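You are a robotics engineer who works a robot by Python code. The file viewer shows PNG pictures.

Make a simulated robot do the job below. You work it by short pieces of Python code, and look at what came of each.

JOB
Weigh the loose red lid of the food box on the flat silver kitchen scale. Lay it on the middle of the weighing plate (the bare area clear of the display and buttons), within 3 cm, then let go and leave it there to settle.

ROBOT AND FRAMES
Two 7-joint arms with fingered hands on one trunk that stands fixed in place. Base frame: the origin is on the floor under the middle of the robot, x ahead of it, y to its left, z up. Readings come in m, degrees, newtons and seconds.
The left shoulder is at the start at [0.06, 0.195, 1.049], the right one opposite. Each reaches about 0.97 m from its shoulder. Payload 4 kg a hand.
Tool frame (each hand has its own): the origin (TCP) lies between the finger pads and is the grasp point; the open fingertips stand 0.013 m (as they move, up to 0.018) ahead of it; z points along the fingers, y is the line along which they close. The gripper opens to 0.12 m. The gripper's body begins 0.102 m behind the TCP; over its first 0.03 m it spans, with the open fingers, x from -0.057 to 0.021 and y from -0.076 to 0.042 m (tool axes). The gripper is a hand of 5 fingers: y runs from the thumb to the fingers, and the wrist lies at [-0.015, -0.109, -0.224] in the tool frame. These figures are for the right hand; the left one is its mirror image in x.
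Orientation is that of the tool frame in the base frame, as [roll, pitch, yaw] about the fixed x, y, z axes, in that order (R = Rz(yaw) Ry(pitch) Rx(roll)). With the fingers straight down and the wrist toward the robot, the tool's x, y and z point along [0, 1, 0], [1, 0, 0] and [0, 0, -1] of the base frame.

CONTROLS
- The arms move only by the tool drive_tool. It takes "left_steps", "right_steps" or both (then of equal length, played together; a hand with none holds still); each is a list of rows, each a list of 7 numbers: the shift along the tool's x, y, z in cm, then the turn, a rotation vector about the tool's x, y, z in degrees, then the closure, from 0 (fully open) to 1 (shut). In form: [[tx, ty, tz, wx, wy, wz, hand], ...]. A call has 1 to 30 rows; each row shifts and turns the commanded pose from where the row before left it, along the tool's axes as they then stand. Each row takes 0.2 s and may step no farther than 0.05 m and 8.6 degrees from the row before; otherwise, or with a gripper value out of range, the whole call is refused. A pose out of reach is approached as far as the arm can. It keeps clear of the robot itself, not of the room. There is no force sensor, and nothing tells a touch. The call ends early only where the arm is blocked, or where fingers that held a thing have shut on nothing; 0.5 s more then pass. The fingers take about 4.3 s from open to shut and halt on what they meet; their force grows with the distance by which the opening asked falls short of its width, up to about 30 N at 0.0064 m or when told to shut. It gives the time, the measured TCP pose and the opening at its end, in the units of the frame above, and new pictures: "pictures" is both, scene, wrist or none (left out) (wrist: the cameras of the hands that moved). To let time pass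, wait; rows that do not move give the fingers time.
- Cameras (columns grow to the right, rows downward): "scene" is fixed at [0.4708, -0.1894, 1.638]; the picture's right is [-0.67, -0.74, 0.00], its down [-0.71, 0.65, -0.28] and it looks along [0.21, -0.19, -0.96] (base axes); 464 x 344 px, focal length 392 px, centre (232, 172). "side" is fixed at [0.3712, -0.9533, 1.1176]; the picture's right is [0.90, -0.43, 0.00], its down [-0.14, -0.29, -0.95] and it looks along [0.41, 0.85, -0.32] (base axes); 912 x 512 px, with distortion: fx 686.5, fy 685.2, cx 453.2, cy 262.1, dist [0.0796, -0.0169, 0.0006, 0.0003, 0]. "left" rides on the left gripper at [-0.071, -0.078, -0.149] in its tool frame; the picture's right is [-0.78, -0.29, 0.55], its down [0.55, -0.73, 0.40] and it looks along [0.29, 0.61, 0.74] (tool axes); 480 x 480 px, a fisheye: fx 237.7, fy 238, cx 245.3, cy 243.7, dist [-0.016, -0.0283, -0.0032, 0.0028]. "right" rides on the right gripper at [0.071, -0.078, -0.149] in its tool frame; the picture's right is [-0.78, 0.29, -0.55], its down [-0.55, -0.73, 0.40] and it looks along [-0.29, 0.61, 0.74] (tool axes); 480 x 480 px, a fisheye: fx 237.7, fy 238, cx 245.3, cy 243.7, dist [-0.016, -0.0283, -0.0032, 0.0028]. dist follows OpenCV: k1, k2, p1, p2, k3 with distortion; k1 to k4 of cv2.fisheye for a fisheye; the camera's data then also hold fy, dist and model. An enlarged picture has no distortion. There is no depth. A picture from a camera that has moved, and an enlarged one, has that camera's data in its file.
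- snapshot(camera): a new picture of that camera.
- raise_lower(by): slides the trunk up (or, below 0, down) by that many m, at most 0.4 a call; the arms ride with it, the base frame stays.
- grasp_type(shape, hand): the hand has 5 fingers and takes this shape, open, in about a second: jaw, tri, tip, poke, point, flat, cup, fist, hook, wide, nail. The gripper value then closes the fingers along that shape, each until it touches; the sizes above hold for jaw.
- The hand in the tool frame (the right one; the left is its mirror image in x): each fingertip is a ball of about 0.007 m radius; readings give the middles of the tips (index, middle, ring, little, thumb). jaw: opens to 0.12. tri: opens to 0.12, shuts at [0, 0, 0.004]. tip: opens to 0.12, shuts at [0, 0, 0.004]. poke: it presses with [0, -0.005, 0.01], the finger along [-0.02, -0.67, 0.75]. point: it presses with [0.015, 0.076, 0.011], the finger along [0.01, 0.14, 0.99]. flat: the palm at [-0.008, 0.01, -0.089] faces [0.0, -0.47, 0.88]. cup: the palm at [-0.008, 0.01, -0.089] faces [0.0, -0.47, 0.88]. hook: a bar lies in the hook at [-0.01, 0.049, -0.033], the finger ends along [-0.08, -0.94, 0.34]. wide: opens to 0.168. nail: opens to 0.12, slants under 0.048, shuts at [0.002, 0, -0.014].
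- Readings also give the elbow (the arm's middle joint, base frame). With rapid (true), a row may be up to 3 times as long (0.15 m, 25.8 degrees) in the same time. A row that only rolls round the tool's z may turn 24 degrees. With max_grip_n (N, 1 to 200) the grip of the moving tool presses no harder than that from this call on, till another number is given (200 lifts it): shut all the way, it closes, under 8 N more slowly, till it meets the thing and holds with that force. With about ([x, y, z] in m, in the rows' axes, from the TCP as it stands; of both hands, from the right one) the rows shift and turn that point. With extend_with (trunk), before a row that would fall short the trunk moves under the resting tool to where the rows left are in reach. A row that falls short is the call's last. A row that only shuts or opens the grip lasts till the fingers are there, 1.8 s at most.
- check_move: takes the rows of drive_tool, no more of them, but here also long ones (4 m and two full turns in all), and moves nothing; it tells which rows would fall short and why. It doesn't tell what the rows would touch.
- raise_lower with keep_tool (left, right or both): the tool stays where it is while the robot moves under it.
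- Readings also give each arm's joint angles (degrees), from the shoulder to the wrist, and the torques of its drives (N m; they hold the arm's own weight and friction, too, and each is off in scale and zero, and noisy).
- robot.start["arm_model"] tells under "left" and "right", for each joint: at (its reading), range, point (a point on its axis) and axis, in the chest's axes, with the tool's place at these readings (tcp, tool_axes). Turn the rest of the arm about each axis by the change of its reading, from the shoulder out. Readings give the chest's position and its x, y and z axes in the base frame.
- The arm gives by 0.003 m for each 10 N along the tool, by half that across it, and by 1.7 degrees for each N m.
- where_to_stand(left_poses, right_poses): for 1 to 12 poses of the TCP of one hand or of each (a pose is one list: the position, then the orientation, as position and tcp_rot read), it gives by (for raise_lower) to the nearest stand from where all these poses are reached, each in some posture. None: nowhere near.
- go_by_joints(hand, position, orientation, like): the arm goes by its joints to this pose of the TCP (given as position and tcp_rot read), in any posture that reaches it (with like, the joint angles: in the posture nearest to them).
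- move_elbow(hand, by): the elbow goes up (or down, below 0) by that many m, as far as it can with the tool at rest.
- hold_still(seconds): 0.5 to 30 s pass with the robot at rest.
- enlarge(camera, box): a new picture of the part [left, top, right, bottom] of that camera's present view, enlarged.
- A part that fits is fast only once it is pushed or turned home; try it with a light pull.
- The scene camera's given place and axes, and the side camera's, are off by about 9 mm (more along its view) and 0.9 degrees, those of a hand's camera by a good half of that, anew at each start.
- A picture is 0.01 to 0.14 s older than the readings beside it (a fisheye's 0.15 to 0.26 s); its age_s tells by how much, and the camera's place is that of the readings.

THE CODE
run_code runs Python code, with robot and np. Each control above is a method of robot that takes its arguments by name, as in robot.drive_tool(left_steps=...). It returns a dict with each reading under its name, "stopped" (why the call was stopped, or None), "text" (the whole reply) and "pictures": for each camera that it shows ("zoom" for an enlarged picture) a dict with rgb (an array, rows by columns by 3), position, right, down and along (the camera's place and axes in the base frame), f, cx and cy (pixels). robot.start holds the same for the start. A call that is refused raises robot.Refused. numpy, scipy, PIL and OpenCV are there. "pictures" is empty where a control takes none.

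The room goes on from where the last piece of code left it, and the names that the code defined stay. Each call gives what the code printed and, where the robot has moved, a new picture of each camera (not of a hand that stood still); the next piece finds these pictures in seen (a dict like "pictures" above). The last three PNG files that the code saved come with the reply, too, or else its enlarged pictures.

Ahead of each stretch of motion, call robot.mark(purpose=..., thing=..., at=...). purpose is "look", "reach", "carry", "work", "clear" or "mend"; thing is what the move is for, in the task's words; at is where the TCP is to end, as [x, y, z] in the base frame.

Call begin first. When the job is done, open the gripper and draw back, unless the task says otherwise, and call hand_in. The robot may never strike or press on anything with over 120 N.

Request:
begin()

```text
The code runs in /workdir/runs/start0.
time_s: 0.0
left_position: [0.57, -0.0209, 0.9592]
left_tcp_rot: [179.9, 0.0, 90.0]
left_width: 0.1195
left_shape: jaw
left_fingertips: [[-0.006, 0.067, 0.0049], [0.0112, 0.0665, 0.0045], [0.0281, 0.0685, -0.0005], [0.0436, 0.0695, -0.0178], [0.0004, -0.0673, 0.0021]]
left_joint angles: [-82.6, 54.2, -63.4, 106.3, 24.5, 22.6, 14.0]
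left_joint torques: [-5.72, -19.35, -5.47, -8.27, -0.67, -0.89, 0.04]
left_elbow: [0.1313, -0.0119, 1.3295]
right_position: [0.4044, -0.4566, 0.9601]
right_tcp_rot: [-179.9, -0.1, 90.0]
right_width: 0.1198
right_shape: jaw
right_fingertips: [[0.0064, 0.0668, 0.0052], [-0.0109, 0.0676, 0.0046], [-0.0274, 0.0674, -0.0005], [-0.0427, 0.0693, -0.0181], [-0.0005, -0.0669, 0.0021]]
right_joint angles: [15.9, -10.2, -12.7, 126.7, 2.4, 22.0, -37.9]
right_joint torques: [-2.33, -7.82, 3.26, -8.6, -0.43, -0.7, -0.04]
right_elbow: [0.0331, -0.3142, 1.3801]
trunk travel left (down, up): [-0.471, 0.119]
chest position: [0.002, -0.0006, 1.0483]
chest axes: [[1.0, 0.0, -0.0011], [0.0, 1.0, 0.0014], [0.0011, -0.0014, 1.0]]
at 0 s; pictures: scene, right, left, side
```

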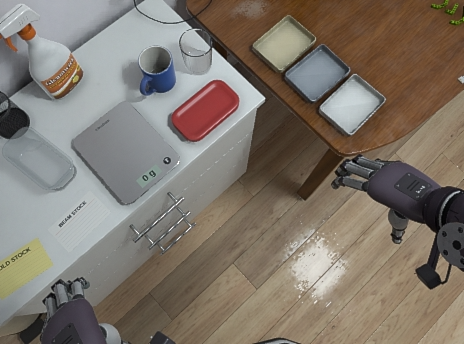

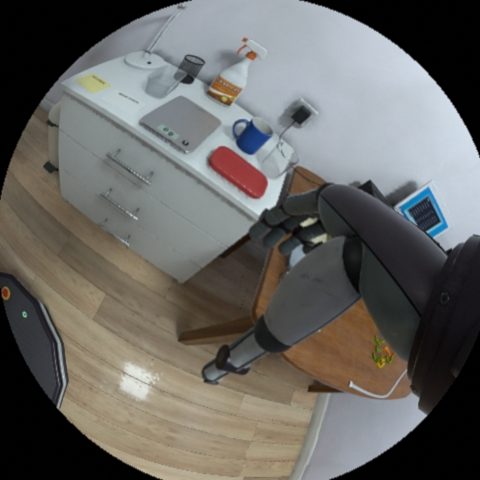

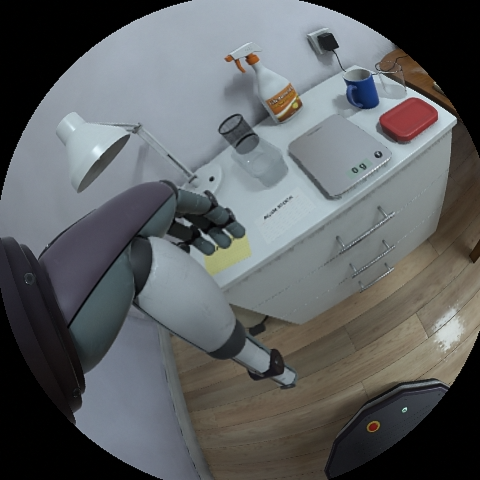

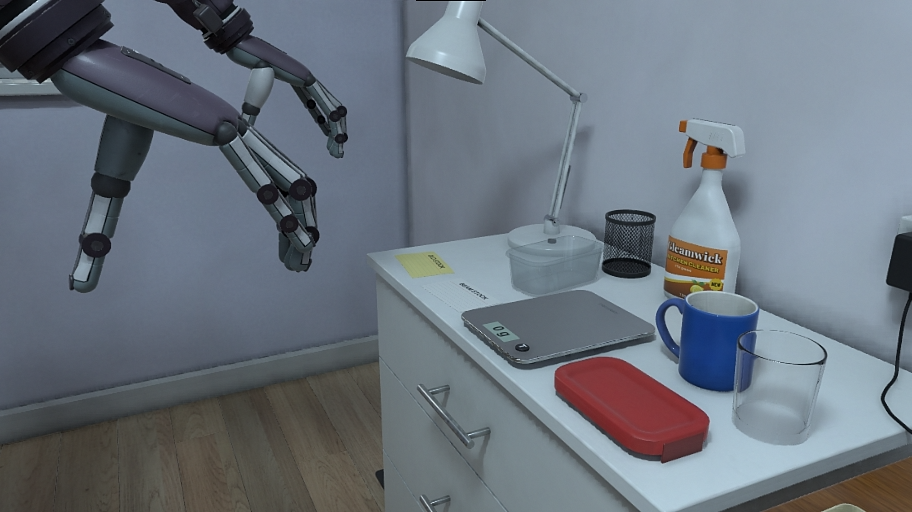

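```python
print(robot.start.keys())
for k,v in robot.start['pictures'].items():
    print(k,{a:b for a,b in v.items() if a!='rgb'})
print(robot.start['arm_model'])
z1=robot.enlarge(camera='scene',box=[150,60,260,160])
z2=robot.enlarge(camera='scene',box=[60,90,195,215])
z3=robot.enlarge(camera='side',box=[530,330,730,480])
for z in (z1,z2,z3):
    print(z['text']); print({a:b for a,b in z['pictures']['zoom'].items() if a!='rgb'}, z['pictures']['zoom']['rgb'].shape)
```

```text
dict_keys(['stopped', 'text', 'time_s', 'left_position', 'left_tcp_rot', 'left_width', 'left_shape', 'left_fingertips', 'left_joint angles', 'left_joint torques', 'left_elbow', 'right_position', 'right_tcp_rot', 'right_width', 'right_shape', 'right_fingertips', 'right_joint angles', 'right_joint torques', 'right_elbow', 'trunk travel left (down, up)', 'chest position', 'chest axes', 'pictures', 'arm_model'])
scene {'position': array([ 0.4708, -0.1894,  1.638 ]), 'right': array([-0.6724, -0.7402,  0.    ]), 'down': array([-0.7111,  0.6459, -0.2779]), 'along': array([ 0.2057, -0.1868, -0.9606]), 'f': 392.5, 'cx': 232.0, 'cy': 172.0, 'age_s': 0.032}
right {'position': array([ 0.3269, -0.3856,  1.1101]), 'right': array([ 0.2913, -0.7856,  0.5458]), 'down': array([-0.7348, -0.5491, -0.3981]), 'along': array([ 0.6125, -0.2852, -0.7372]), 'f': 237.7, 'cx': 245.3, 'cy': 243.7, 'fy': 238.0, 'dist': array([-0.016 , -0.0283, -0.0032,  0.0028]), 'model': 'fisheye', 'age_s': 0.188}
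left {'position': array([ 0.492 , -0.0915,  1.1078]), 'right': array([-0.2924, -0.7842, -0.5474]), 'down': array([-0.7348,  0.5505, -0.3962]), 'along': array([ 0.612 ,  0.2864, -0.7372]), 'f': 237.7, 'cx': 245.3, 'cy': 243.7, 'fy': 238.0, 'dist': array([-0.016 , -0.0283, -0.0032,  0.0028]), 'model': 'fisheye', 'age_s': 0.258}
side {'position': array([ 0.3712, -0.9533,  1.1176]), 'right': array([ 0.9011, -0.4337,  0.    ]), 'down': array([-0.1381, -0.2868, -0.948 ]), 'along': array([ 0.4111,  0.8542, -0.3183]), 'f': 686.5, 'cx': 453.2, 'cy': 262.1, 'fy': 685.2, 'dist': array([ 0.0796, -0.0169,  0.0006,  0.0003,  0.    ]), 'model': 'radial', 'age_s': 0.033}
{'left': {'at': [-82.58, 54.2, -63.37, 106.33, 24.53, 22.63, 14.0], 'range': [[-129.0, 129.0], [-84.0, 118.0], [-147.0, 147.0], [2.0, 147.0], [-164.0, 164.0], [-115.0, 115.0], [-172.0, 172.0]], 'point': [[0.0591, 0.1389, -0.156], [0.0589, 0.1961, 0.0001], [0.0699, 0.1376, 0.0874], [0.1301, -0.0088, 0.2802], [0.2403, -0.0423, 0.2491], [0.4584, -0.0021, 0.1355], [0.5006, -0.0022, 0.0797]], 'axis': [[-0.001, 0.3443, 0.9389], [0.9917, 0.1212, -0.0434], [-0.1038, 0.5538, -0.8262], [0.3764, 0.7907, 0.4828], [-0.8543, 0.0946, 0.5111], [0.1936, 0.9705, 0.1439], [-0.6029, 0.002, 0.7979]], 'slides': [False, False, False, False, False, False, False], 'tcp': [0.5673, -0.0176, -0.088], 'tool_axes': [[0.0005, 1.0, -0.0021], [1.0, -0.0005, 0.0013], [0.0013, -0.0021, -1.0]]}, 'right': {'at': [15.89, -10.25, -12.7, 126.73, 2.4, 21.99, -37.91], 'range': [[-129.0, 129.0], [-84.0, 118.0], [-147.0, 147.0], [2.0, 147.0], [-164.0, 164.0], [-115.0, 115.0], [-172.0, 172.0]], 'point': [[0.0591, -0.1364, -0.1556], [0.0589, -0.1931, 0.0006], [0.0407, -0.2238, 0.1001], [0.0308, -0.3144, 0.3323], [0.135, -0.3607, 0.2973], [0.2943, -0.4676, 0.1383],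 [0.3365, -0.4676, 0.0824]], 'axis': [[0.001, 0.3416, -0.9399], [0.2734, 0.904, 0.3288], [-0.1721, -0.2903, 0.9413], [0.4748, 0.8128, 0.3375], [0.7947, -0.2311, -0.5614], [0.4902, 0.7897, 0.3688], [0.6027, -0.0014, -0.798]], 'slides': [False, False, False, False, False, False, False], 'tcp': [0.4031, -0.453, -0.0853], 'tool_axes': [[-0.0001, 1.0, -0.0018], [1.0, 0.0001, 0.0011], [0.0011, -0.0018, -1.0]]}}
3.44 times; it has an f, cx and cy of its own
{'position': array([ 0.4708, -0.1894,  1.638 ]), 'right': array([-0.6724, -0.7402,  0.    ]), 'down': array([-0.7111,  0.6459, -0.2779]), 'along': array([ 0.2057, -0.1868, -0.9606]), 'f': 1350.3, 'cx': 324.9, 'cy': 385.3, 'age_s': 0.032} (344, 464, 3)
2.75 times; it has an f, cx and cy of its own
{'position': array([ 0.4708, -0.1894,  1.638 ]), 'right': array([-0.6724, -0.7402,  0.    ]), 'down': array([-0.7111,  0.6459, -0.2779]), 'along': array([ 0.2057, -0.1868, -0.9606]), 'f': 1080.2, 'cx': 519.6, 'cy': 225.7, 'age_s': 0.032} (344, 464, 3)
3.44 times; it has an f, cx and cy of its own
{'position': array([ 0.3712, -0.9533,  1.1176]), 'right': array([ 0.9011, -0.4337,  0.    ]), 'down': array([-0.1381, -0.2868, -0.948 ]), 'along': array([ 0.4111,  0.8542, -0.3183]), 'f': 2363.2, 'cx': -145.2, 'cy': -231.0, 'age_s': 0.033} (514, 912, 3)
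at 0 s; pictures: 002_zoom.png, 003_zoom.png, 004_zoom.png
```

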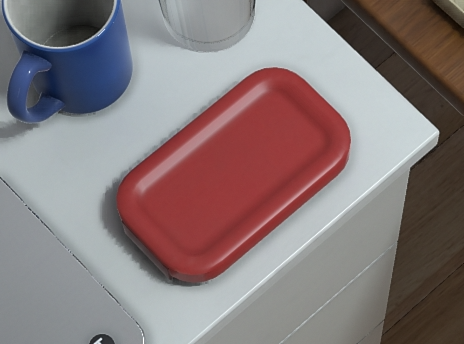

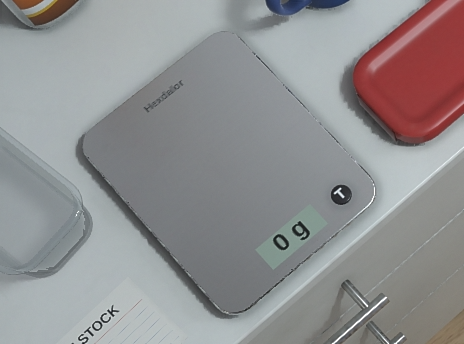

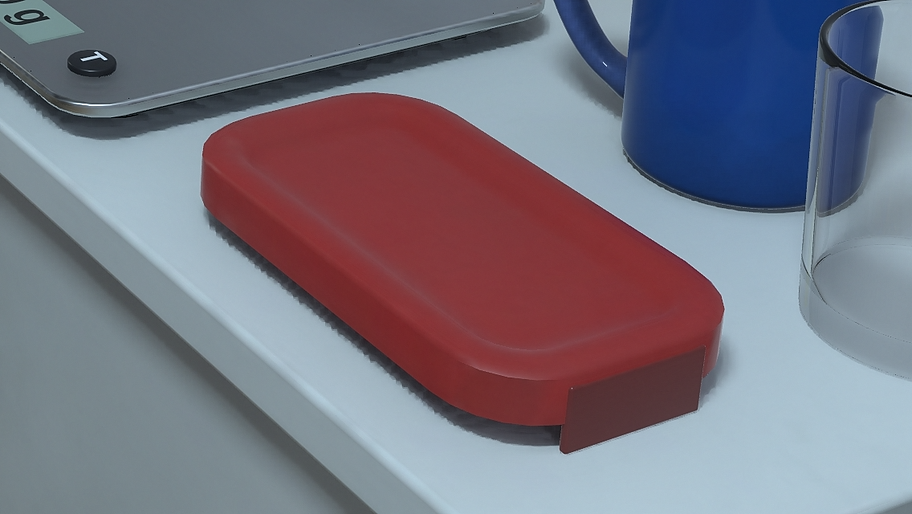

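```python
z4=robot.enlarge(camera='right',box=[130,85,300,225])
z5=robot.enlarge(camera='left',box=[280,55,470,215])
z6=robot.enlarge(camera='side',box=[440,270,680,385])
for z in (z4,z5,z6):
    print(z['text']); print({a:b for a,b in z['pictures']['zoom'].items() if a!='rgb'}, z['pictures']['zoom']['rgb'].shape)
```

```text
2.13 times; it has an f, cx and cy of its own
{'position': array([ 0.3269, -0.3856,  1.1101]), 'right': array([ 0.2913, -0.7856,  0.5458]), 'down': array([-0.7348, -0.5491, -0.3981]), 'along': array([ 0.6125, -0.2852, -0.7372]), 'f': 505.2, 'cx': 336.2, 'cy': 491.0, 'age_s': 0.188} (480, 480, 3)
1.00 times; it has an f, cx and cy of its own
{'position': array([ 0.492 , -0.0915,  1.1078]), 'right': array([-0.2924, -0.7842, -0.5474]), 'down': array([-0.7348,  0.5505, -0.3962]), 'along': array([ 0.612 ,  0.2864, -0.7372]), 'f': 237.4, 'cx': -29.2, 'cy': 508.9, 'age_s': 0.258} (480, 480, 3)
3.83 times; it has an f, cx and cy of its own
{'position': array([ 0.3712, -0.9533,  1.1176]), 'right': array([ 0.9011, -0.4337,  0.    ]), 'down': array([-0.1381, -0.2868, -0.948 ]), 'along': array([ 0.4111,  0.8542, -0.3183]), 'f': 2629.5, 'cx': 50.6, 'cy': 6.7, 'age_s': 0.033} (514, 912, 3)
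at 0 s; pictures: 005_zoom.png, 006_zoom.png, 007_zoom.png
```

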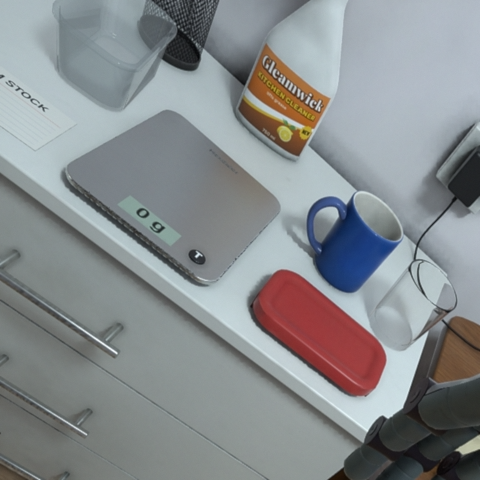

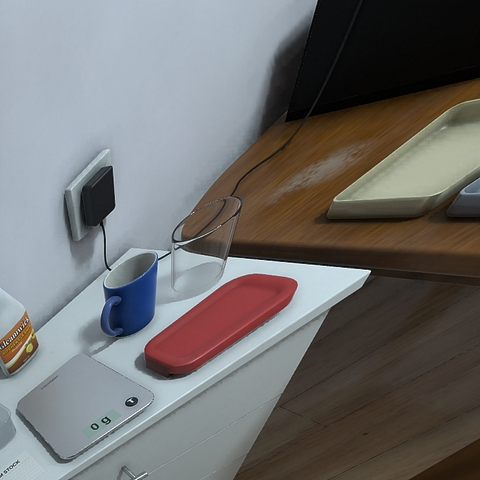

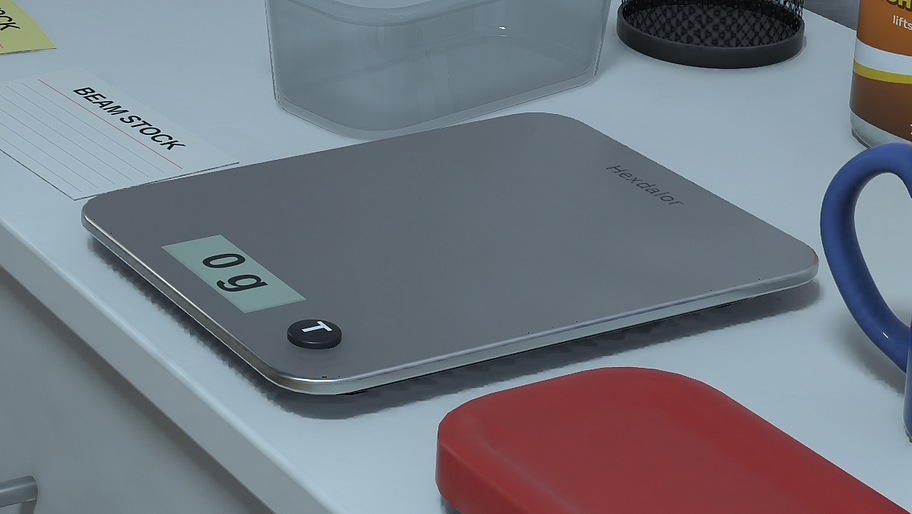

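```python
import cv2
from PIL import Image
from scipy.spatial.transform import Rotation as Rot
from scipy.optimize import least_squares
Z={i+1:z['pictures']['zoom'] for i,z in enumerate((z1,z2,z3,z4,z5,z6))}
S=robot.start['pictures']
def ray(c,u,v):
    fx=c['f'];fy=c.get('fy',fx)
    K=np.array([[fx,0,c['cx']],[0,fy,c['cy']],[0,0,1.]])
    p=np.array([[[u,v]]],float)
    if c.get('model')=='fisheye': x,y=cv2.fisheye.undistortPoints(p,K,np.array(c['dist'],float))[0,0]
    elif c.get('model')=='radial': x,y=cv2.undistortPoints(p,K,np.array(c['dist'],float))[0,0]
    else: x,y=(u-c['cx'])/fx,(v-c['cy'])/fy
    d=c['right']*x+c['down']*y+c['along']
    return np.array(c['position']),d/np.linalg.norm(d)
def proj(c,P):
    P=np.atleast_2d(P)-c['position']
    X=np.stack([P@c['right'],P@c['down'],P@c['along']],1)
    fx=c['f'];fy=c.get('fy',fx)
    K=np.array([[fx,0,c['cx']],[0,fy,c['cy']],[0,0,1.]])
    if c.get('model')=='fisheye': return cv2.fisheye.projectPoints(X[None],np.zeros(3),np.zeros(3),K,np.array(c['dist'],float))[0][0]
    if c.get('model')=='radial': return cv2.projectPoints(X,np.zeros(3),np.zeros(3),K,np.array(c['dist'],float))[0][:,0]
    return np.stack([X[:,0]/X[:,2]*fx+c['cx'],X[:,1]/X[:,2]*fy+c['cy']],1)
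def tri(obs):
    A=np.zeros((3,3));b=np.zeros(3);R=[]
    for c,u,v in obs:
        o,d=ray(c,u,v);M=np.eye(3)-np.outer(d,d);A+=M;b+=M@o;R.append((o,M))
    P=np.linalg.solve(A,b)
    return P,[round(1000*np.linalg.norm(M@(P-o)),1) for o,M in R]
def onz(c,u,v,z):
    o,d=ray(c,u,v);return o+d*(z-o[2])/d[2]
np.set_printoptions(precision=4,suppress=True)
pts={
'T':[(Z[2],341,193),(Z[6],315,330),(Z[4],197,256),(Z[5],131.5,401)],
'dispFL':[(Z[2],272,269),(Z[6],162,247),(Z[4],118,204),(Z[5],90,437.5)],
'dispBL':[(Z[2],255,249),(Z[6],220,235),(Z[4],130,195),(Z[5],83,426)],
'dispBR':[(Z[2],310,204),(Z[6],306,299),(Z[4],181,235),(Z[5],113,409)],
'dispFR':[(Z[2],327,223),(Z[6],244,313),(Z[4],170,245.5),(Z[5],121,416)],
'cabFR':[(Z[1],439,131),(Z[5],370,270)],
'tabR_front_bot':[(Z[3],563,453),(Z[4],366,396)],
'Hex':[(Z[2],164,96),(Z[6],644,185),(Z[4],224,162),(Z[5],50,381)],
'cardFR':[(Z[6],75,200),(Z[4],34,150)],
'cardBR':[(Z[6],240,162),(Z[4],76,123),(Z[2],129,277)],
}
for k,o in pts.items(): print(k,*tri(o))
for k,o in pts.items():
    if len(o)==4: print(k,'fixed',*tri(o[:2]),'hands',*tri(o[2:]))
```

```text
T [ 0.7897 -0.2809  0.7398] [np.float64(12.3), np.float64(1.9), np.float64(6.0), np.float64(6.5)]
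dispFL [ 0.7779 -0.1961  0.7381] [np.float64(14.8), np.float64(1.8), np.float64(6.7), np.float64(8.5)]
dispBL [ 0.8009 -0.1978  0.7409] [np.float64(16.3), np.float64(1.3), np.float64(5.7), np.float64(11.4)]
dispBR [ 0.8012 -0.2554  0.738 ] [np.float64(13.1), np.float64(2.2), np.float64(6.0), np.float64(7.2)]
dispFR [ 0.7782 -0.2549  0.7373] [np.float64(12.5), np.float64(1.5), np.float64(6.7), np.float64(6.2)]
cabFR [ 0.7487 -0.5587  0.7364] [np.float64(3.0), np.float64(3.0)]
tabR_front_bot [ 0.7987 -0.5259  0.7227] [np.float64(0.2), np.float64(0.2)]
Hex [ 0.9681 -0.2248  0.7381] [np.float64(15.3), np.float64(1.8), np.float64(7.0), np.float64(8.7)]
cardFR [ 0.7842 -0.1144  0.7235] [np.float64(1.9), np.float64(1.9)]
cardBR [ 0.8698 -0.0921  0.714 ] [np.float64(3.9), np.float64(10.1), np.float64(9.9)]
T fixed [ 0.795  -0.2703  0.7341] [np.float64(3.0), np.float64(3.0)] hands [ 0.7881 -0.2873  0.74  ] [np.float64(0.4), np.float64(0.4)]
dispFL fixed [ 0.7833 -0.1824  0.7315] [np.float64(3.4), np.float64(3.4)] hands [ 0.775  -0.2041  0.7398] [np.float64(0.2), np.float64(0.2)]
dispBL fixed [ 0.8071 -0.1827  0.7318] [np.float64(3.4), np.float64(3.4)] hands [ 0.7963 -0.2063  0.7453] [np.float64(3.6), np.float64(3.6)]
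dispBR fixed [ 0.8068 -0.244   0.7319] [np.float64(3.5), np.float64(3.5)] hands [ 0.7985 -0.262   0.7393] [np.float64(0.4), np.float64(0.4)]
dispFR fixed [ 0.7829 -0.2438  0.7316] [np.float64(3.0), np.float64(3.0)] hands [ 0.7779 -0.2616  0.7366] [np.float64(0.2), np.float64(0.2)]
Hex fixed [ 0.9759 -0.2113  0.7315] [np.float64(4.0), np.float64(4.0)] hands [ 0.9652 -0.2326  0.739 ] [np.float64(1.4), np.float64(1.4)]
at 0 s; pictures: none, as the robot has not moved
```

```python
def Rm(rpy): return Rot.from_euler('xyz',rpy,degrees=True).as_matrix()
st=robot.start
tips={}
for h in('left','right'):
    R=Rm(st[h+'_tcp_rot']);p=np.array(st[h+'_position'])
    tips[h]=p+np.array(st[h+'_fingertips'])@R.T
    print(h,tips[h]); print(proj(S['scene'],tips[h]),proj(S['side'],tips[h]))
def draw(c,P,name,scale=2,r=None):
    im=cv2.resize(np.ascontiguousarray(c['rgb']),None,fx=scale,fy=scale,interpolation=cv2.INTER_CUBIC)
    for p,(u,v) in zip(np.atleast_2d(P),proj(c,P)):
        rr=2 if r is None else int(r*c['f']/((p-c['position'])@c['along'])*scale)
        if abs(u)<5000 and abs(v)<5000: cv2.circle(im,(int(u*scale),int(v*scale)),rr,(0,255,0),1)
    Image.fromarray(im).save(name)
Z[7]=robot.enlarge(camera='side',box=[50,110,380,310])['pictures']['zoom']
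Z[8]=robot.enlarge(camera='scene',box=[320,140,430,255])['pictures']['zoom']
Z[9]=robot.enlarge(camera='scene',box=[20,255,130,344])['pictures']['zoom']
allt=np.vstack([tips['left'],tips['right']])
draw(Z[7],allt,'a.png',1.5,0.007);draw(Z[8],allt,'b.png',2,0.007);draw(Z[9],allt,'c.png',2,0.007)
```

```text
left [[ 0.637  -0.0269  0.9544]
 [ 0.6365 -0.0097  0.9548]
 [ 0.6385  0.0072  0.9598]
 [ 0.6395  0.0227  0.9771]
 [ 0.5027 -0.0205  0.957 ]]
[[ 94.107  277.0271]
 [ 85.9231 284.4043]
 [ 75.8514 290.6147]
 [ 63.508  297.0644]
 [140.6293 343.9599]] [[335.8157 155.4614]
 [331.8945 153.2933]
 [329.6607 147.8579]
 [326.5193 134.1153]
 [233.5199 159.8698]]
right [[ 0.4712 -0.4502  0.9548]
 [ 0.472  -0.4675  0.9554]
 [ 0.4718 -0.484   0.9604]
 [ 0.4737 -0.4993  0.978 ]
 [ 0.3375 -0.4571  0.9581]]
[[339.3121 183.7681]
 [345.6816 177.1217]
 [352.8398 170.4999]
 [360.9119 161.3122]
 [399.1712 236.3787]] [[284.1995 257.1719]
 [290.5501 262.8698]
 [295.1537 262.8271]
 [301.4236 244.6916]
 [ 79.6833 282.7669]]
at 0 s; pictures: a.png, b.png, c.png
```

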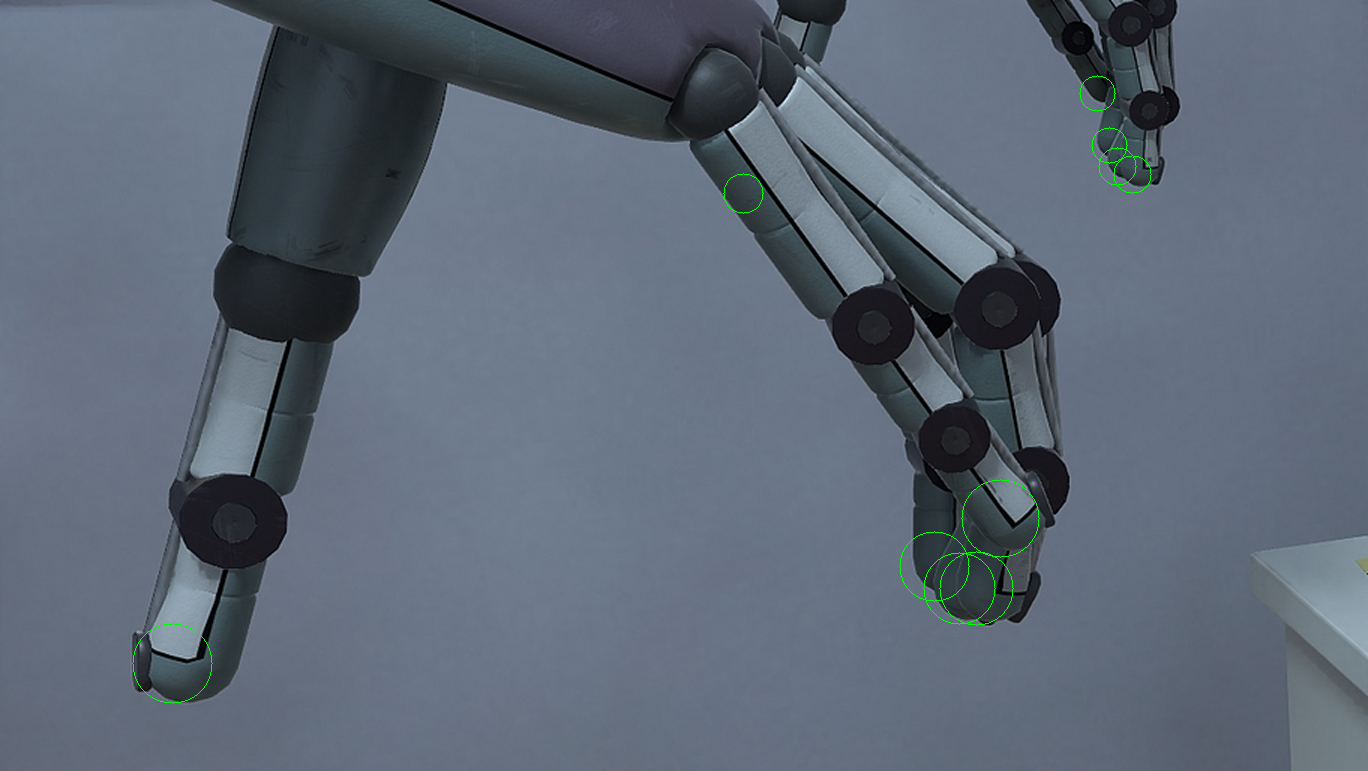

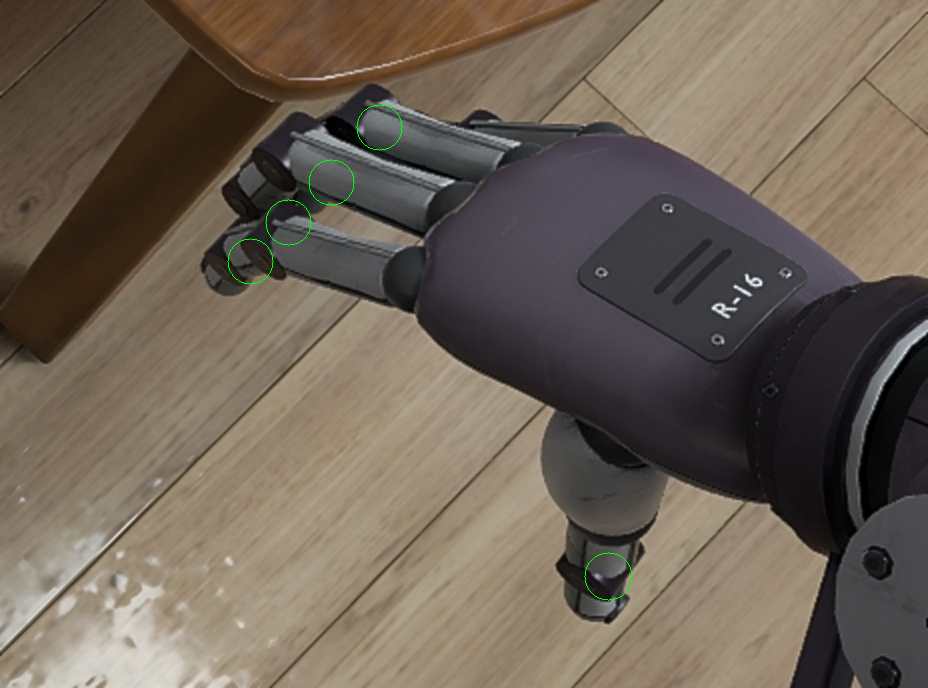

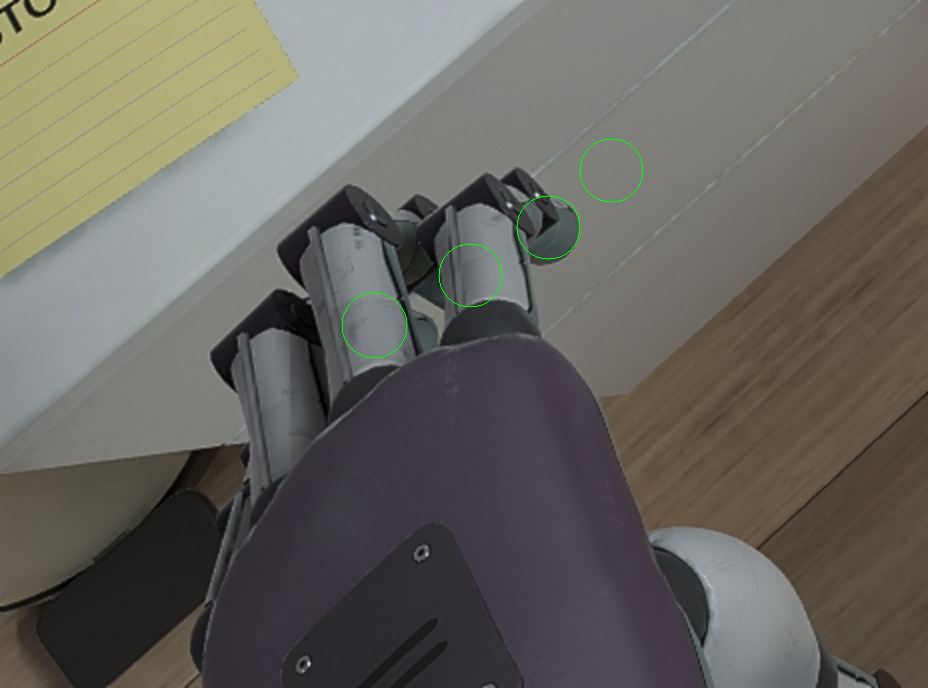

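```python
Z[10]=robot.enlarge(camera='right',box=[170,190,370,400])['pictures']['zoom']
Z[11]=robot.enlarge(camera='left',box=[150,200,350,400])['pictures']['zoom']
Z[12]=robot.enlarge(camera='side',box=[620,270,912,512])['pictures']['zoom']
draw(Z[10],tips['right'],'a.png',2,0.007);draw(Z[11],tips['left'],'b.png',2,0.007);draw(Z[12],allt,'c.png',1.5,0.007)
```

```text
at 0 s; pictures: a.png, b.png, c.png
```

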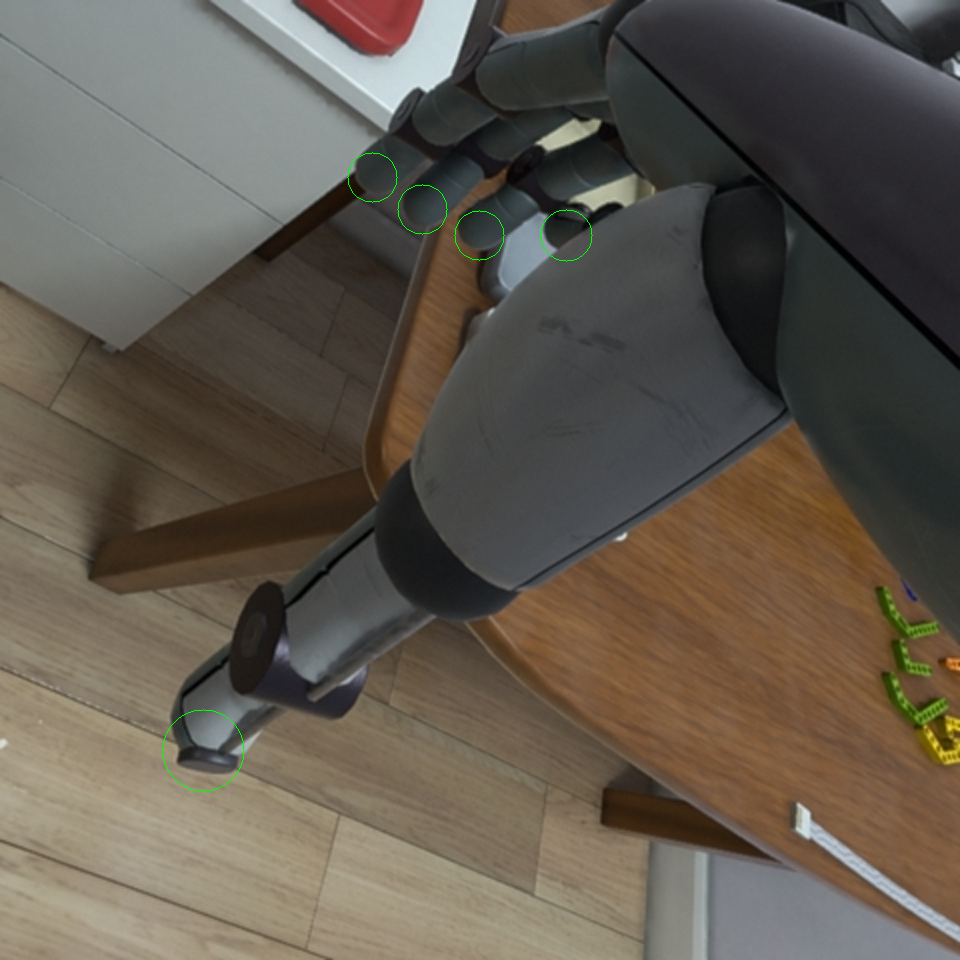

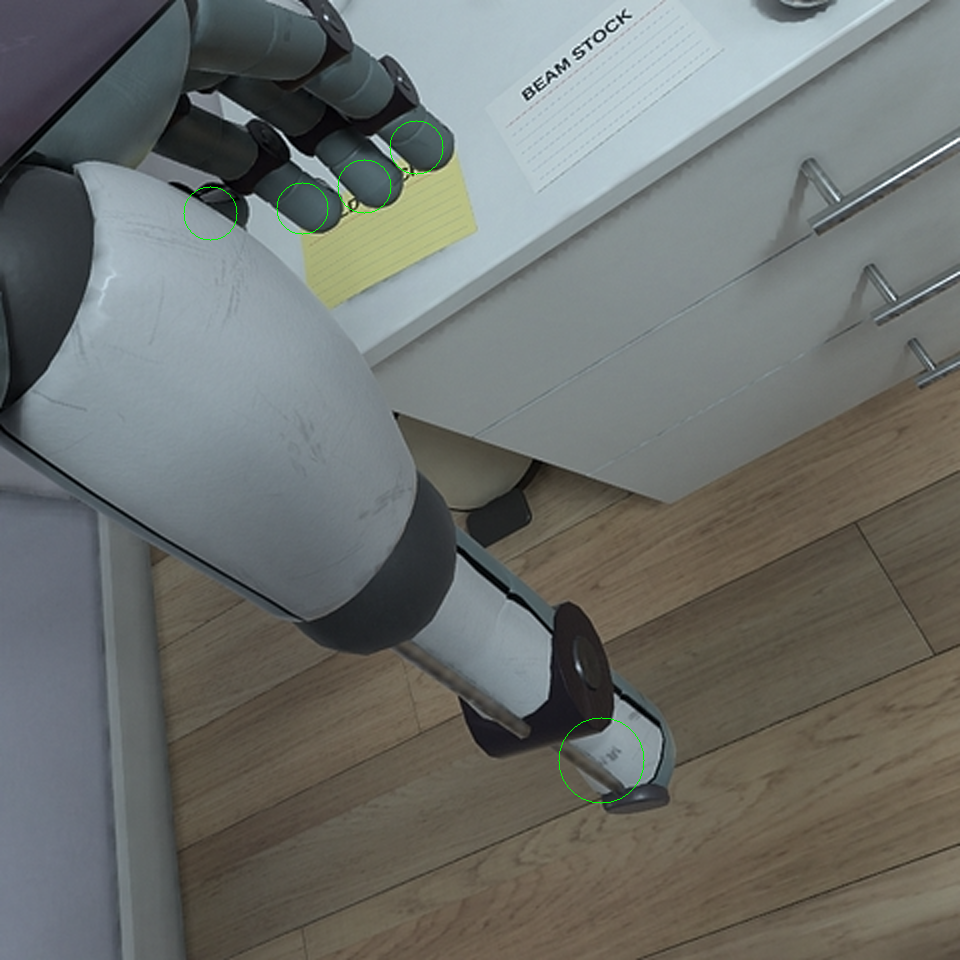

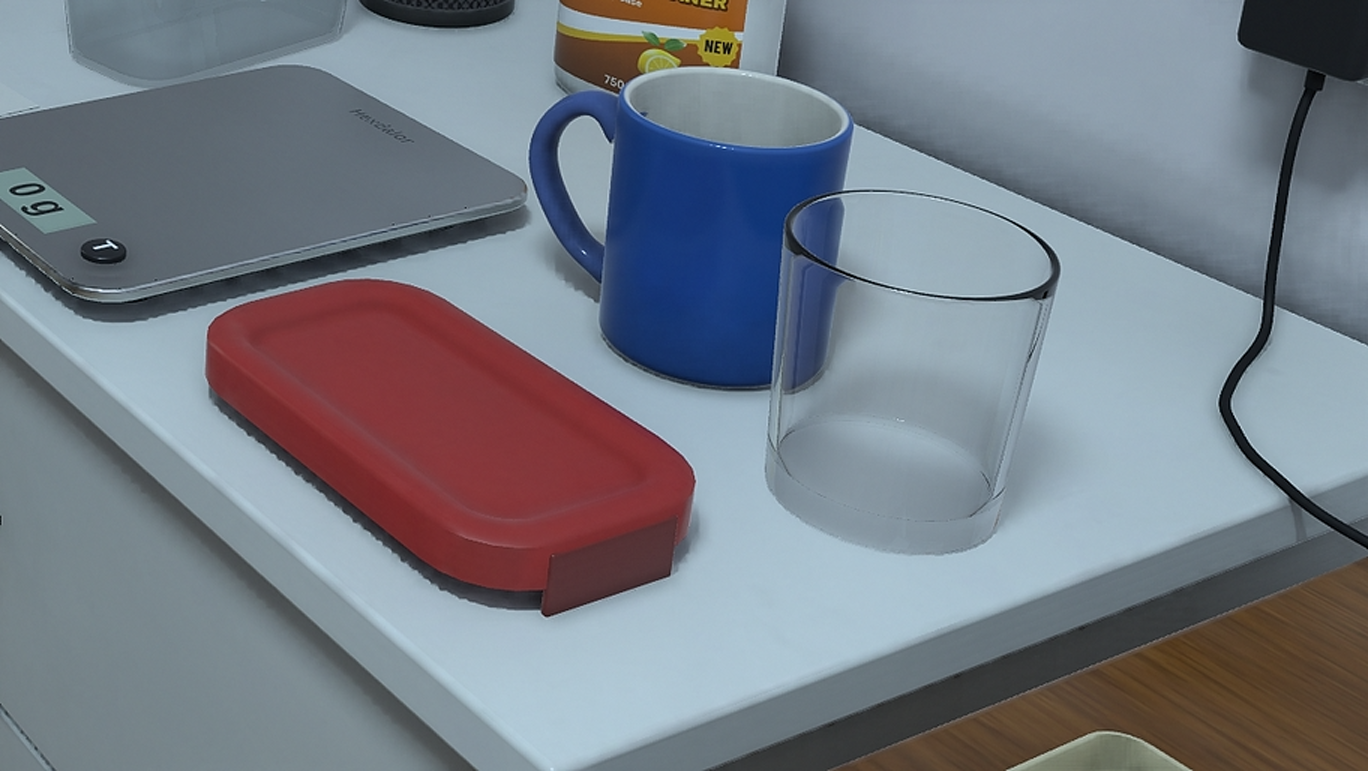

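```python
Z[13]=robot.enlarge(camera='side',box=[350,235,560,455])['pictures']['zoom']
Z[14]=robot.enlarge(camera='scene',box=[0,175,205,330])['pictures']['zoom']
Z[15]=robot.enlarge(camera='right',box=[50,60,200,250])['pictures']['zoom']
far=np.array([[5,5,5.]])
draw(Z[13],far,'a.png',1.5);draw(Z[14],far,'b.png',2.5);draw(Z[15],far,'c.png',2)
```

```text
at 0 s; pictures: a.png, b.png, c.png
```

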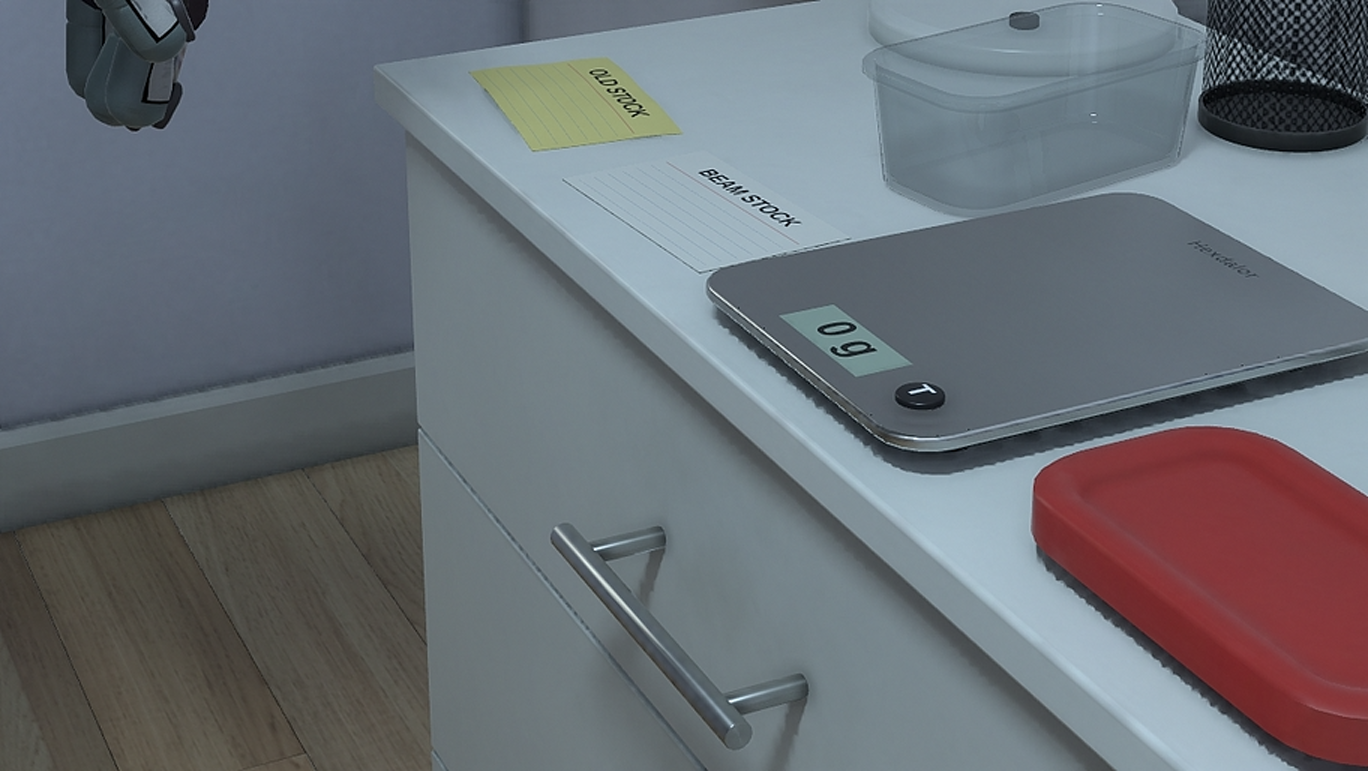

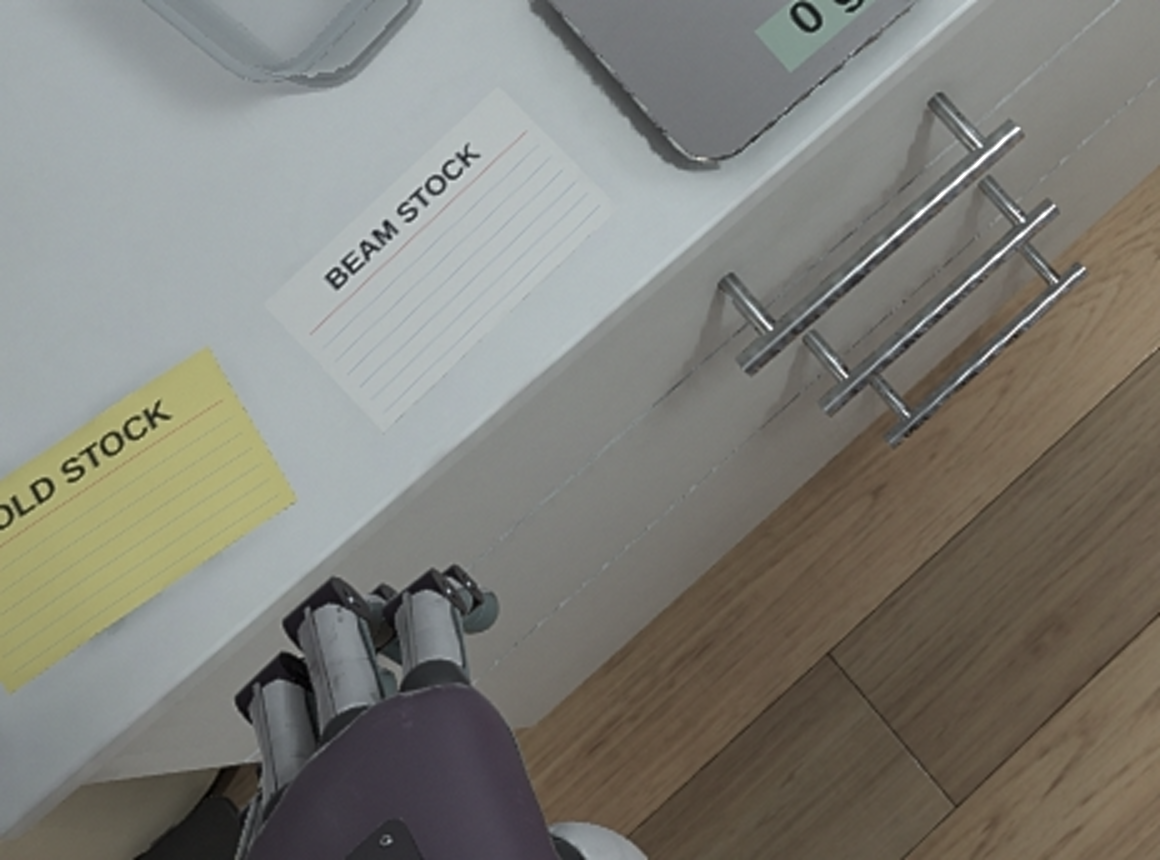

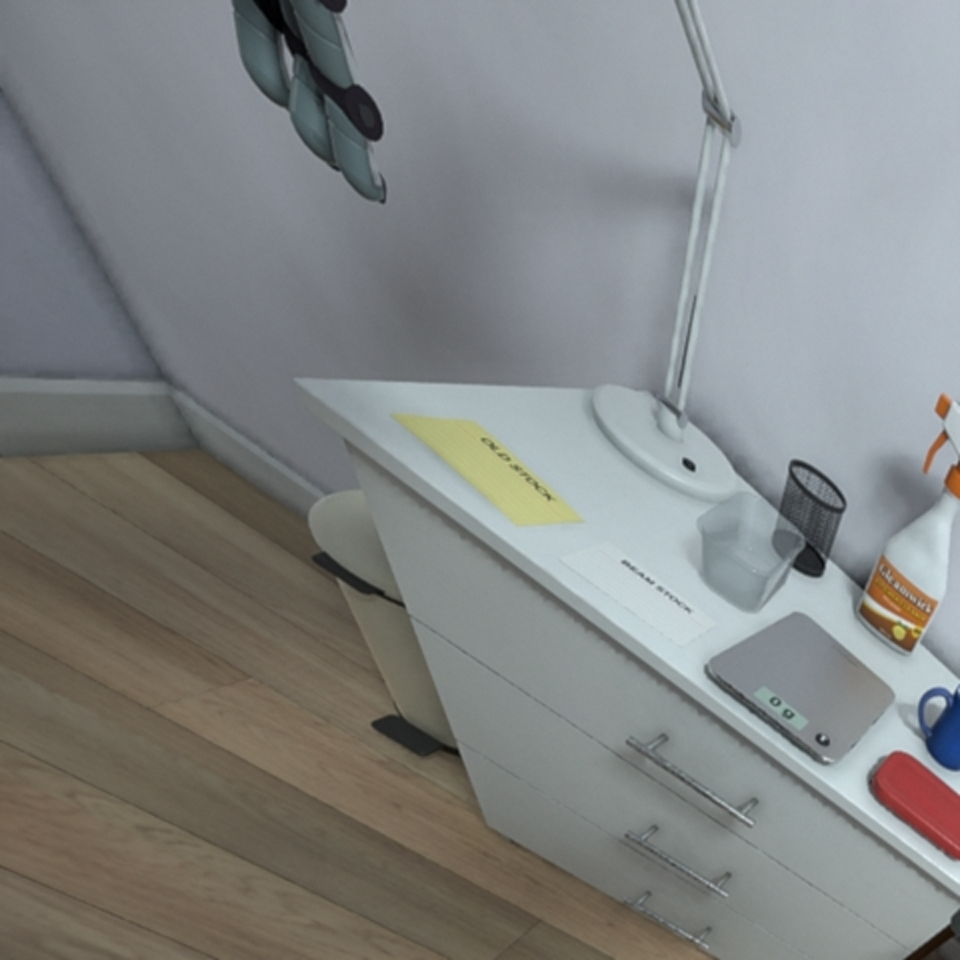

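```python
camof={1:'scene',2:'scene',3:'side',4:'right',5:'left',6:'side',7:'side',8:'scene',9:'scene',10:'right',11:'left',12:'side',13:'side',14:'scene',15:'right'}
def o(i,u,v,s=1,sig=None): return (i,u/s,v/s,sig)
OB={
'T':[o(2,341,193),o(6,315,330),o(4,197,256),o(5,131.5,401)],
'dispFL':[o(2,272,269),o(6,162,247),o(4,118,204),o(5,90,437.5)],
'dispBL':[o(2,255,249),o(6,220,235),o(4,130,195)],
'dispBR':[o(2,310,204),o(6,306,299),o(4,181,235),o(5,113,409)],
'dispFR':[o(2,327,223),o(6,244,313),o(4,170,245.5),o(5,121,416)],
'cabFR':[o(1,439,131),o(5,370,270)],
'tabR':[o(3,563,453),o(4,366,396,sig=2)],
'Hex':[o(2,164,96),o(6,644,185),o(4,224,162),o(5,50,381)],
'cardFR':[o(6,75,200),o(4,34,150),o(14,614,208,2.5),o(11,724,50,2)],
'cardBR':[o(6,240,162),o(4,76,123),o(2,129,277)],
'cardFL':[o(13,563,180,1.5),o(14,383,433,2.5),o(15,559,558,2),o(11,536,194,2)],
'yFR':[o(13,532,151,1.5),o(14,297,500,2.5),o(15,517,525,2),o(11,477,231,2)],
'yBR':[o(13,682,133,1.5),o(14,209,348,2.5),o(15,585,521,2)],
'yFL':[o(13,470,72,1.5),o(14,11,694,2.5),o(15,391,415,2)],
'cabFL':[o(13,375,66,1.5),o(15,295,379,2)],
'hR':[o(13,739,736,1.5),o(14,1017,128,2.5),o(15,752,823,2)],
'hL':[o(13,562,535,1.5),o(14,745,367,2.5),o(15,629,740,2),o(11,814,227,2)],
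}
KN=[(tips['right'][0],o(8,228,272,2,2)),(tips['right'][4],o(8,592,597,2,3)),(tips['left'][0],o(9,549,232,2,2)),
(tips['right'][4],o(7,190,662,1.5,4)),(tips['right'][3],o(7,1002,513,1.5,4)),(tips['right'][0],o(7,947,558,1.5,4)),(tips['left'][0],o(7,1143,168,1.5,3)),(tips['left'][3],o(7,1102,84,1.5,3)),
(tips['right'][0],o(10,378,173,2,1.5)),(tips['right'][1],o(10,425,205,2,1.5)),(tips['right'][2],o(10,481,228,2,1.5)),(tips['right'][4],o(10,207,725,2,5)),
(tips['left'][0],o(11,429,146,2,1.5)),(tips['left'][1],o(11,378,184,2,1.5)),(tips['left'][2],o(11,316,208,2,1.5)),(tips['left'][4],o(11,636,760,2,5)),
(tips['left'][0],o(15,366,180,2,4))]
names=['scene','side','right','left']
def corr(c,d):
    c=dict(c);R=Rot.from_rotvec(d[3:]).as_matrix()
    A=np.stack([c['right'],c['down'],c['along']],1)
    c['position']=c['position']+A@d[:3]
    B=A@R;c['right'],c['down'],c['along']=B[:,0],B[:,1],B[:,2]
    return c
def BA():
    keys=list(OB)
    P0=np.array([tri([(Z[i],u,v) for i,u,v,_ in OB[k]])[0] for k in keys])
    def res(x):
        D=dict(zip(names,x[:24].reshape(4,6)));P=x[24:].reshape(-1,3);r=[]
        C={i:corr(Z[i],D[camof[i]]) for i in camof}
        for k,p in zip(keys,P):
            for i,u,v,s in OB[k]: r+=list((proj(C[i],p)[0]-[u,v])/(s or 1.0))
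        for p,(i,u,v,s) in KN: r+=list((proj(C[i],p)[0]-[u,v])/s)
        for n in names:
            m=1 if n in('scene','side') else 0.55
            r+=list(D[n][:3]/(m*np.array([.006,.006,.009])))+list(D[n][3:]/(m*np.radians(.6)))
        PP=dict(zip(keys,P))
        for a,b in(('dispFL','Hex'),('dispFR','Hex'),('dispBR','Hex'),('cabFL','cabFR'),('cardFR','cabFR')): r.append((PP[a][2]-PP[b][2])/0.001)
        return np.array(r)
    s=least_squares(res,np.r_[np.zeros(24),P0.ravel()],loss='soft_l1',x_scale=0.01)
    D=dict(zip(names,s.x[:24].reshape(4,6)));P=dict(zip(keys,s.x[24:].reshape(-1,3)))
    r=res(s.x);print('rms',np.sqrt(np.mean(r**2)),np.abs(r).max())
    for n in names: print(n,D[n][:3]*1000,np.degrees(D[n][3:]))
    for k in keys: print(k,P[k])
    return D,P
D,P=BA()
C={i:corr(Z[i],D[camof[i]]) for i in camof}
```

```text
rms 0.4939435304242689 1.6276028587560079
scene [ 2.9362 -0.506  14.6484] [0.4405 0.5606 0.6172]
side [ 0.1191 -1.5895 -2.2865] [-0.3093 -0.1312  0.0985]
right [-0.6632  1.0929 -5.185 ] [-0.1151 -0.1243  0.0649]
left [-4.2212  0.1301 -0.3723] [-0.1375  0.1665  0.4918]
T [ 0.7869 -0.2853  0.7394]
dispFL [ 0.7752 -0.2002  0.7373]
dispBL [ 0.799  -0.1998  0.7372]
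dispBR [ 0.7987 -0.2598  0.7374]
dispFR [ 0.775  -0.2594  0.737 ]
cabFR [ 0.7524 -0.5785  0.718 ]
tabR [ 0.7978 -0.5259  0.7191]
Hex [ 0.9635 -0.2298  0.7375]
cardFR [ 0.7855 -0.1088  0.7183]
cardBR [ 0.8611 -0.1047  0.7193]
cardFL [0.7764 0.0175 0.7187]
yFR [0.778  0.0587 0.7192]
yBR [0.853  0.0493 0.7195]
yFL [0.794  0.1845 0.7191]
cabFL [0.7535 0.22   0.7181]
hR [ 0.7264 -0.2626  0.6003]
hL [ 0.7256 -0.0957  0.6014]
at 0 s; pictures: none, as the robot has not moved
```

```python
ZT=0.7187
def rrect(cx,cy,a,b,r,yaw,z,n=10):
    out=[]
    for k,(sx,sy) in enumerate(((1,1),(-1,1),(-1,-1),(1,-1))):
        for t in np.linspace(k*np.pi/2,(k+1)*np.pi/2,n):
            out.append([sx*(a-r)+r*np.cos(t),sy*(b-r)+r*np.sin(t)])
    out=np.array(out);c,s=np.cos(yaw),np.sin(yaw)
    return np.c_[out@np.array([[c,s],[-s,c]])+[cx,cy],np.full(len(out),z)]
def redcont(c):
    im=c['rgb'].astype(int);m=((im[...,0]>1.55*im[...,1])&(im[...,0]>1.5*im[...,2])&(im[...,0]>50)&(im[...,1]<1.35*im[...,2]+5)).astype(np.uint8)
    m=cv2.morphologyEx(m,cv2.MORPH_CLOSE,np.ones((3,3),np.uint8))
    cs,_=cv2.findContours(m,cv2.RETR_EXTERNAL,cv2.CHAIN_APPROX_NONE)
    k=max(cs,key=cv2.contourArea)[:,0].astype(float)+0.5
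    return k[::max(1,len(k)//100)]
views=[1,3,4,5];K={i:redcont(Z[i]) for i in views}
def lidpts(x): return np.vstack([rrect(*x[:6],x[6]),rrect(*x[:6],x[7])])
def res(x):
    r=[]
    for i in views:
        h=cv2.convexHull(proj(C[i],lidpts(x)).astype(np.float32))
        mm=1000*np.linalg.norm(C[i]['position']-[x[0],x[1],.73])/C[i]['f']
        r+=[cv2.pointPolygonTest(h,tuple(p),True)*min(mm,1) for p in K[i]]
    return np.array(r)
s=least_squares(res,[.815,-.44,.042,.08,.022,0.01,.726,.739],loss='soft_l1',f_scale=.5,diff_step=None,jac=lambda x:np.stack([(res(x+e*2e-4)-res(x-e*2e-4))/4e-4 for e in np.eye(8)],1),x_scale=.01)
LID=s.x;print(LID,np.degrees(LID[5]),np.sqrt(np.mean(s.fun**2)))
print('tab',onz(C[3],563,453,ZT),onz(C[3],699,408,ZT))
print('tab top z', [proj(C[3],onz(C[3],563,453,ZT)+[0,0,h]) for h in (.007,.015,.02,.022)])
def ortho(c,z,x0=.72,x1=1.12,y0=-.60,y1=-.05,s=2000):
    ys=y1-(np.arange(int((y1-y0)*s))+.5)/s;xs=x1-(np.arange(int((x1-x0)*s))+.5)/s
    Y,X=np.meshgrid(ys,xs);uv=proj(c,np.c_[X.ravel(),Y.ravel(),np.full(X.size,z)]).astype(np.float32)-.5
    im=cv2.remap(np.ascontiguousarray(c['rgb']),uv[:,0].reshape(X.shape),uv[:,1].reshape(X.shape),cv2.INTER_CUBIC)
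    for x in np.arange(np.ceil(x0*20)/20,x1,.05):
        v=int((x1-x)*s);cv2.line(im,(0,v),(im.shape[1],v),(0,200,0),1);cv2.putText(im,'%.2f'%x,(2,v-2),0,.45,(255,255,0))
    for y in np.arange(np.ceil(y0*20)/20,y1,.05):
        u=int((y1-y)*s);cv2.line(im,(u,0),(u,im.shape[0]),(0,200,0),1);cv2.putText(im,'%.2f'%y,(u+2,12),0,.45,(255,255,0))
    return im
Z[16]=robot.enlarge(camera='scene',box=[50,20,275,215])['pictures']['zoom'];camof[16]='scene';C[16]=corr(Z[16],D['scene'])
Image.fromarray(ortho(C[16],.7375)).save('a.png')
draw(C[3],lidpts(LID),'b.png',1.5);draw(C[16],lidpts(LID),'c.png',2.5)
```

```text
[ 0.8226 -0.4408  0.0479  0.0838  0.0293 -0.0027  0.7275  0.7433] -0.15542710403088603 1.2876627465109318
tab [ 0.7982 -0.5256  0.7187] [ 0.8491 -0.5257  0.7187]
tab top z [array([[565.3206, 431.884 ]]), array([[568.0141, 407.5947]]), array([[569.7082, 392.3178]]), array([[570.3881, 386.1862]])]
at 0 s; pictures: a.png, b.png, c.png
```

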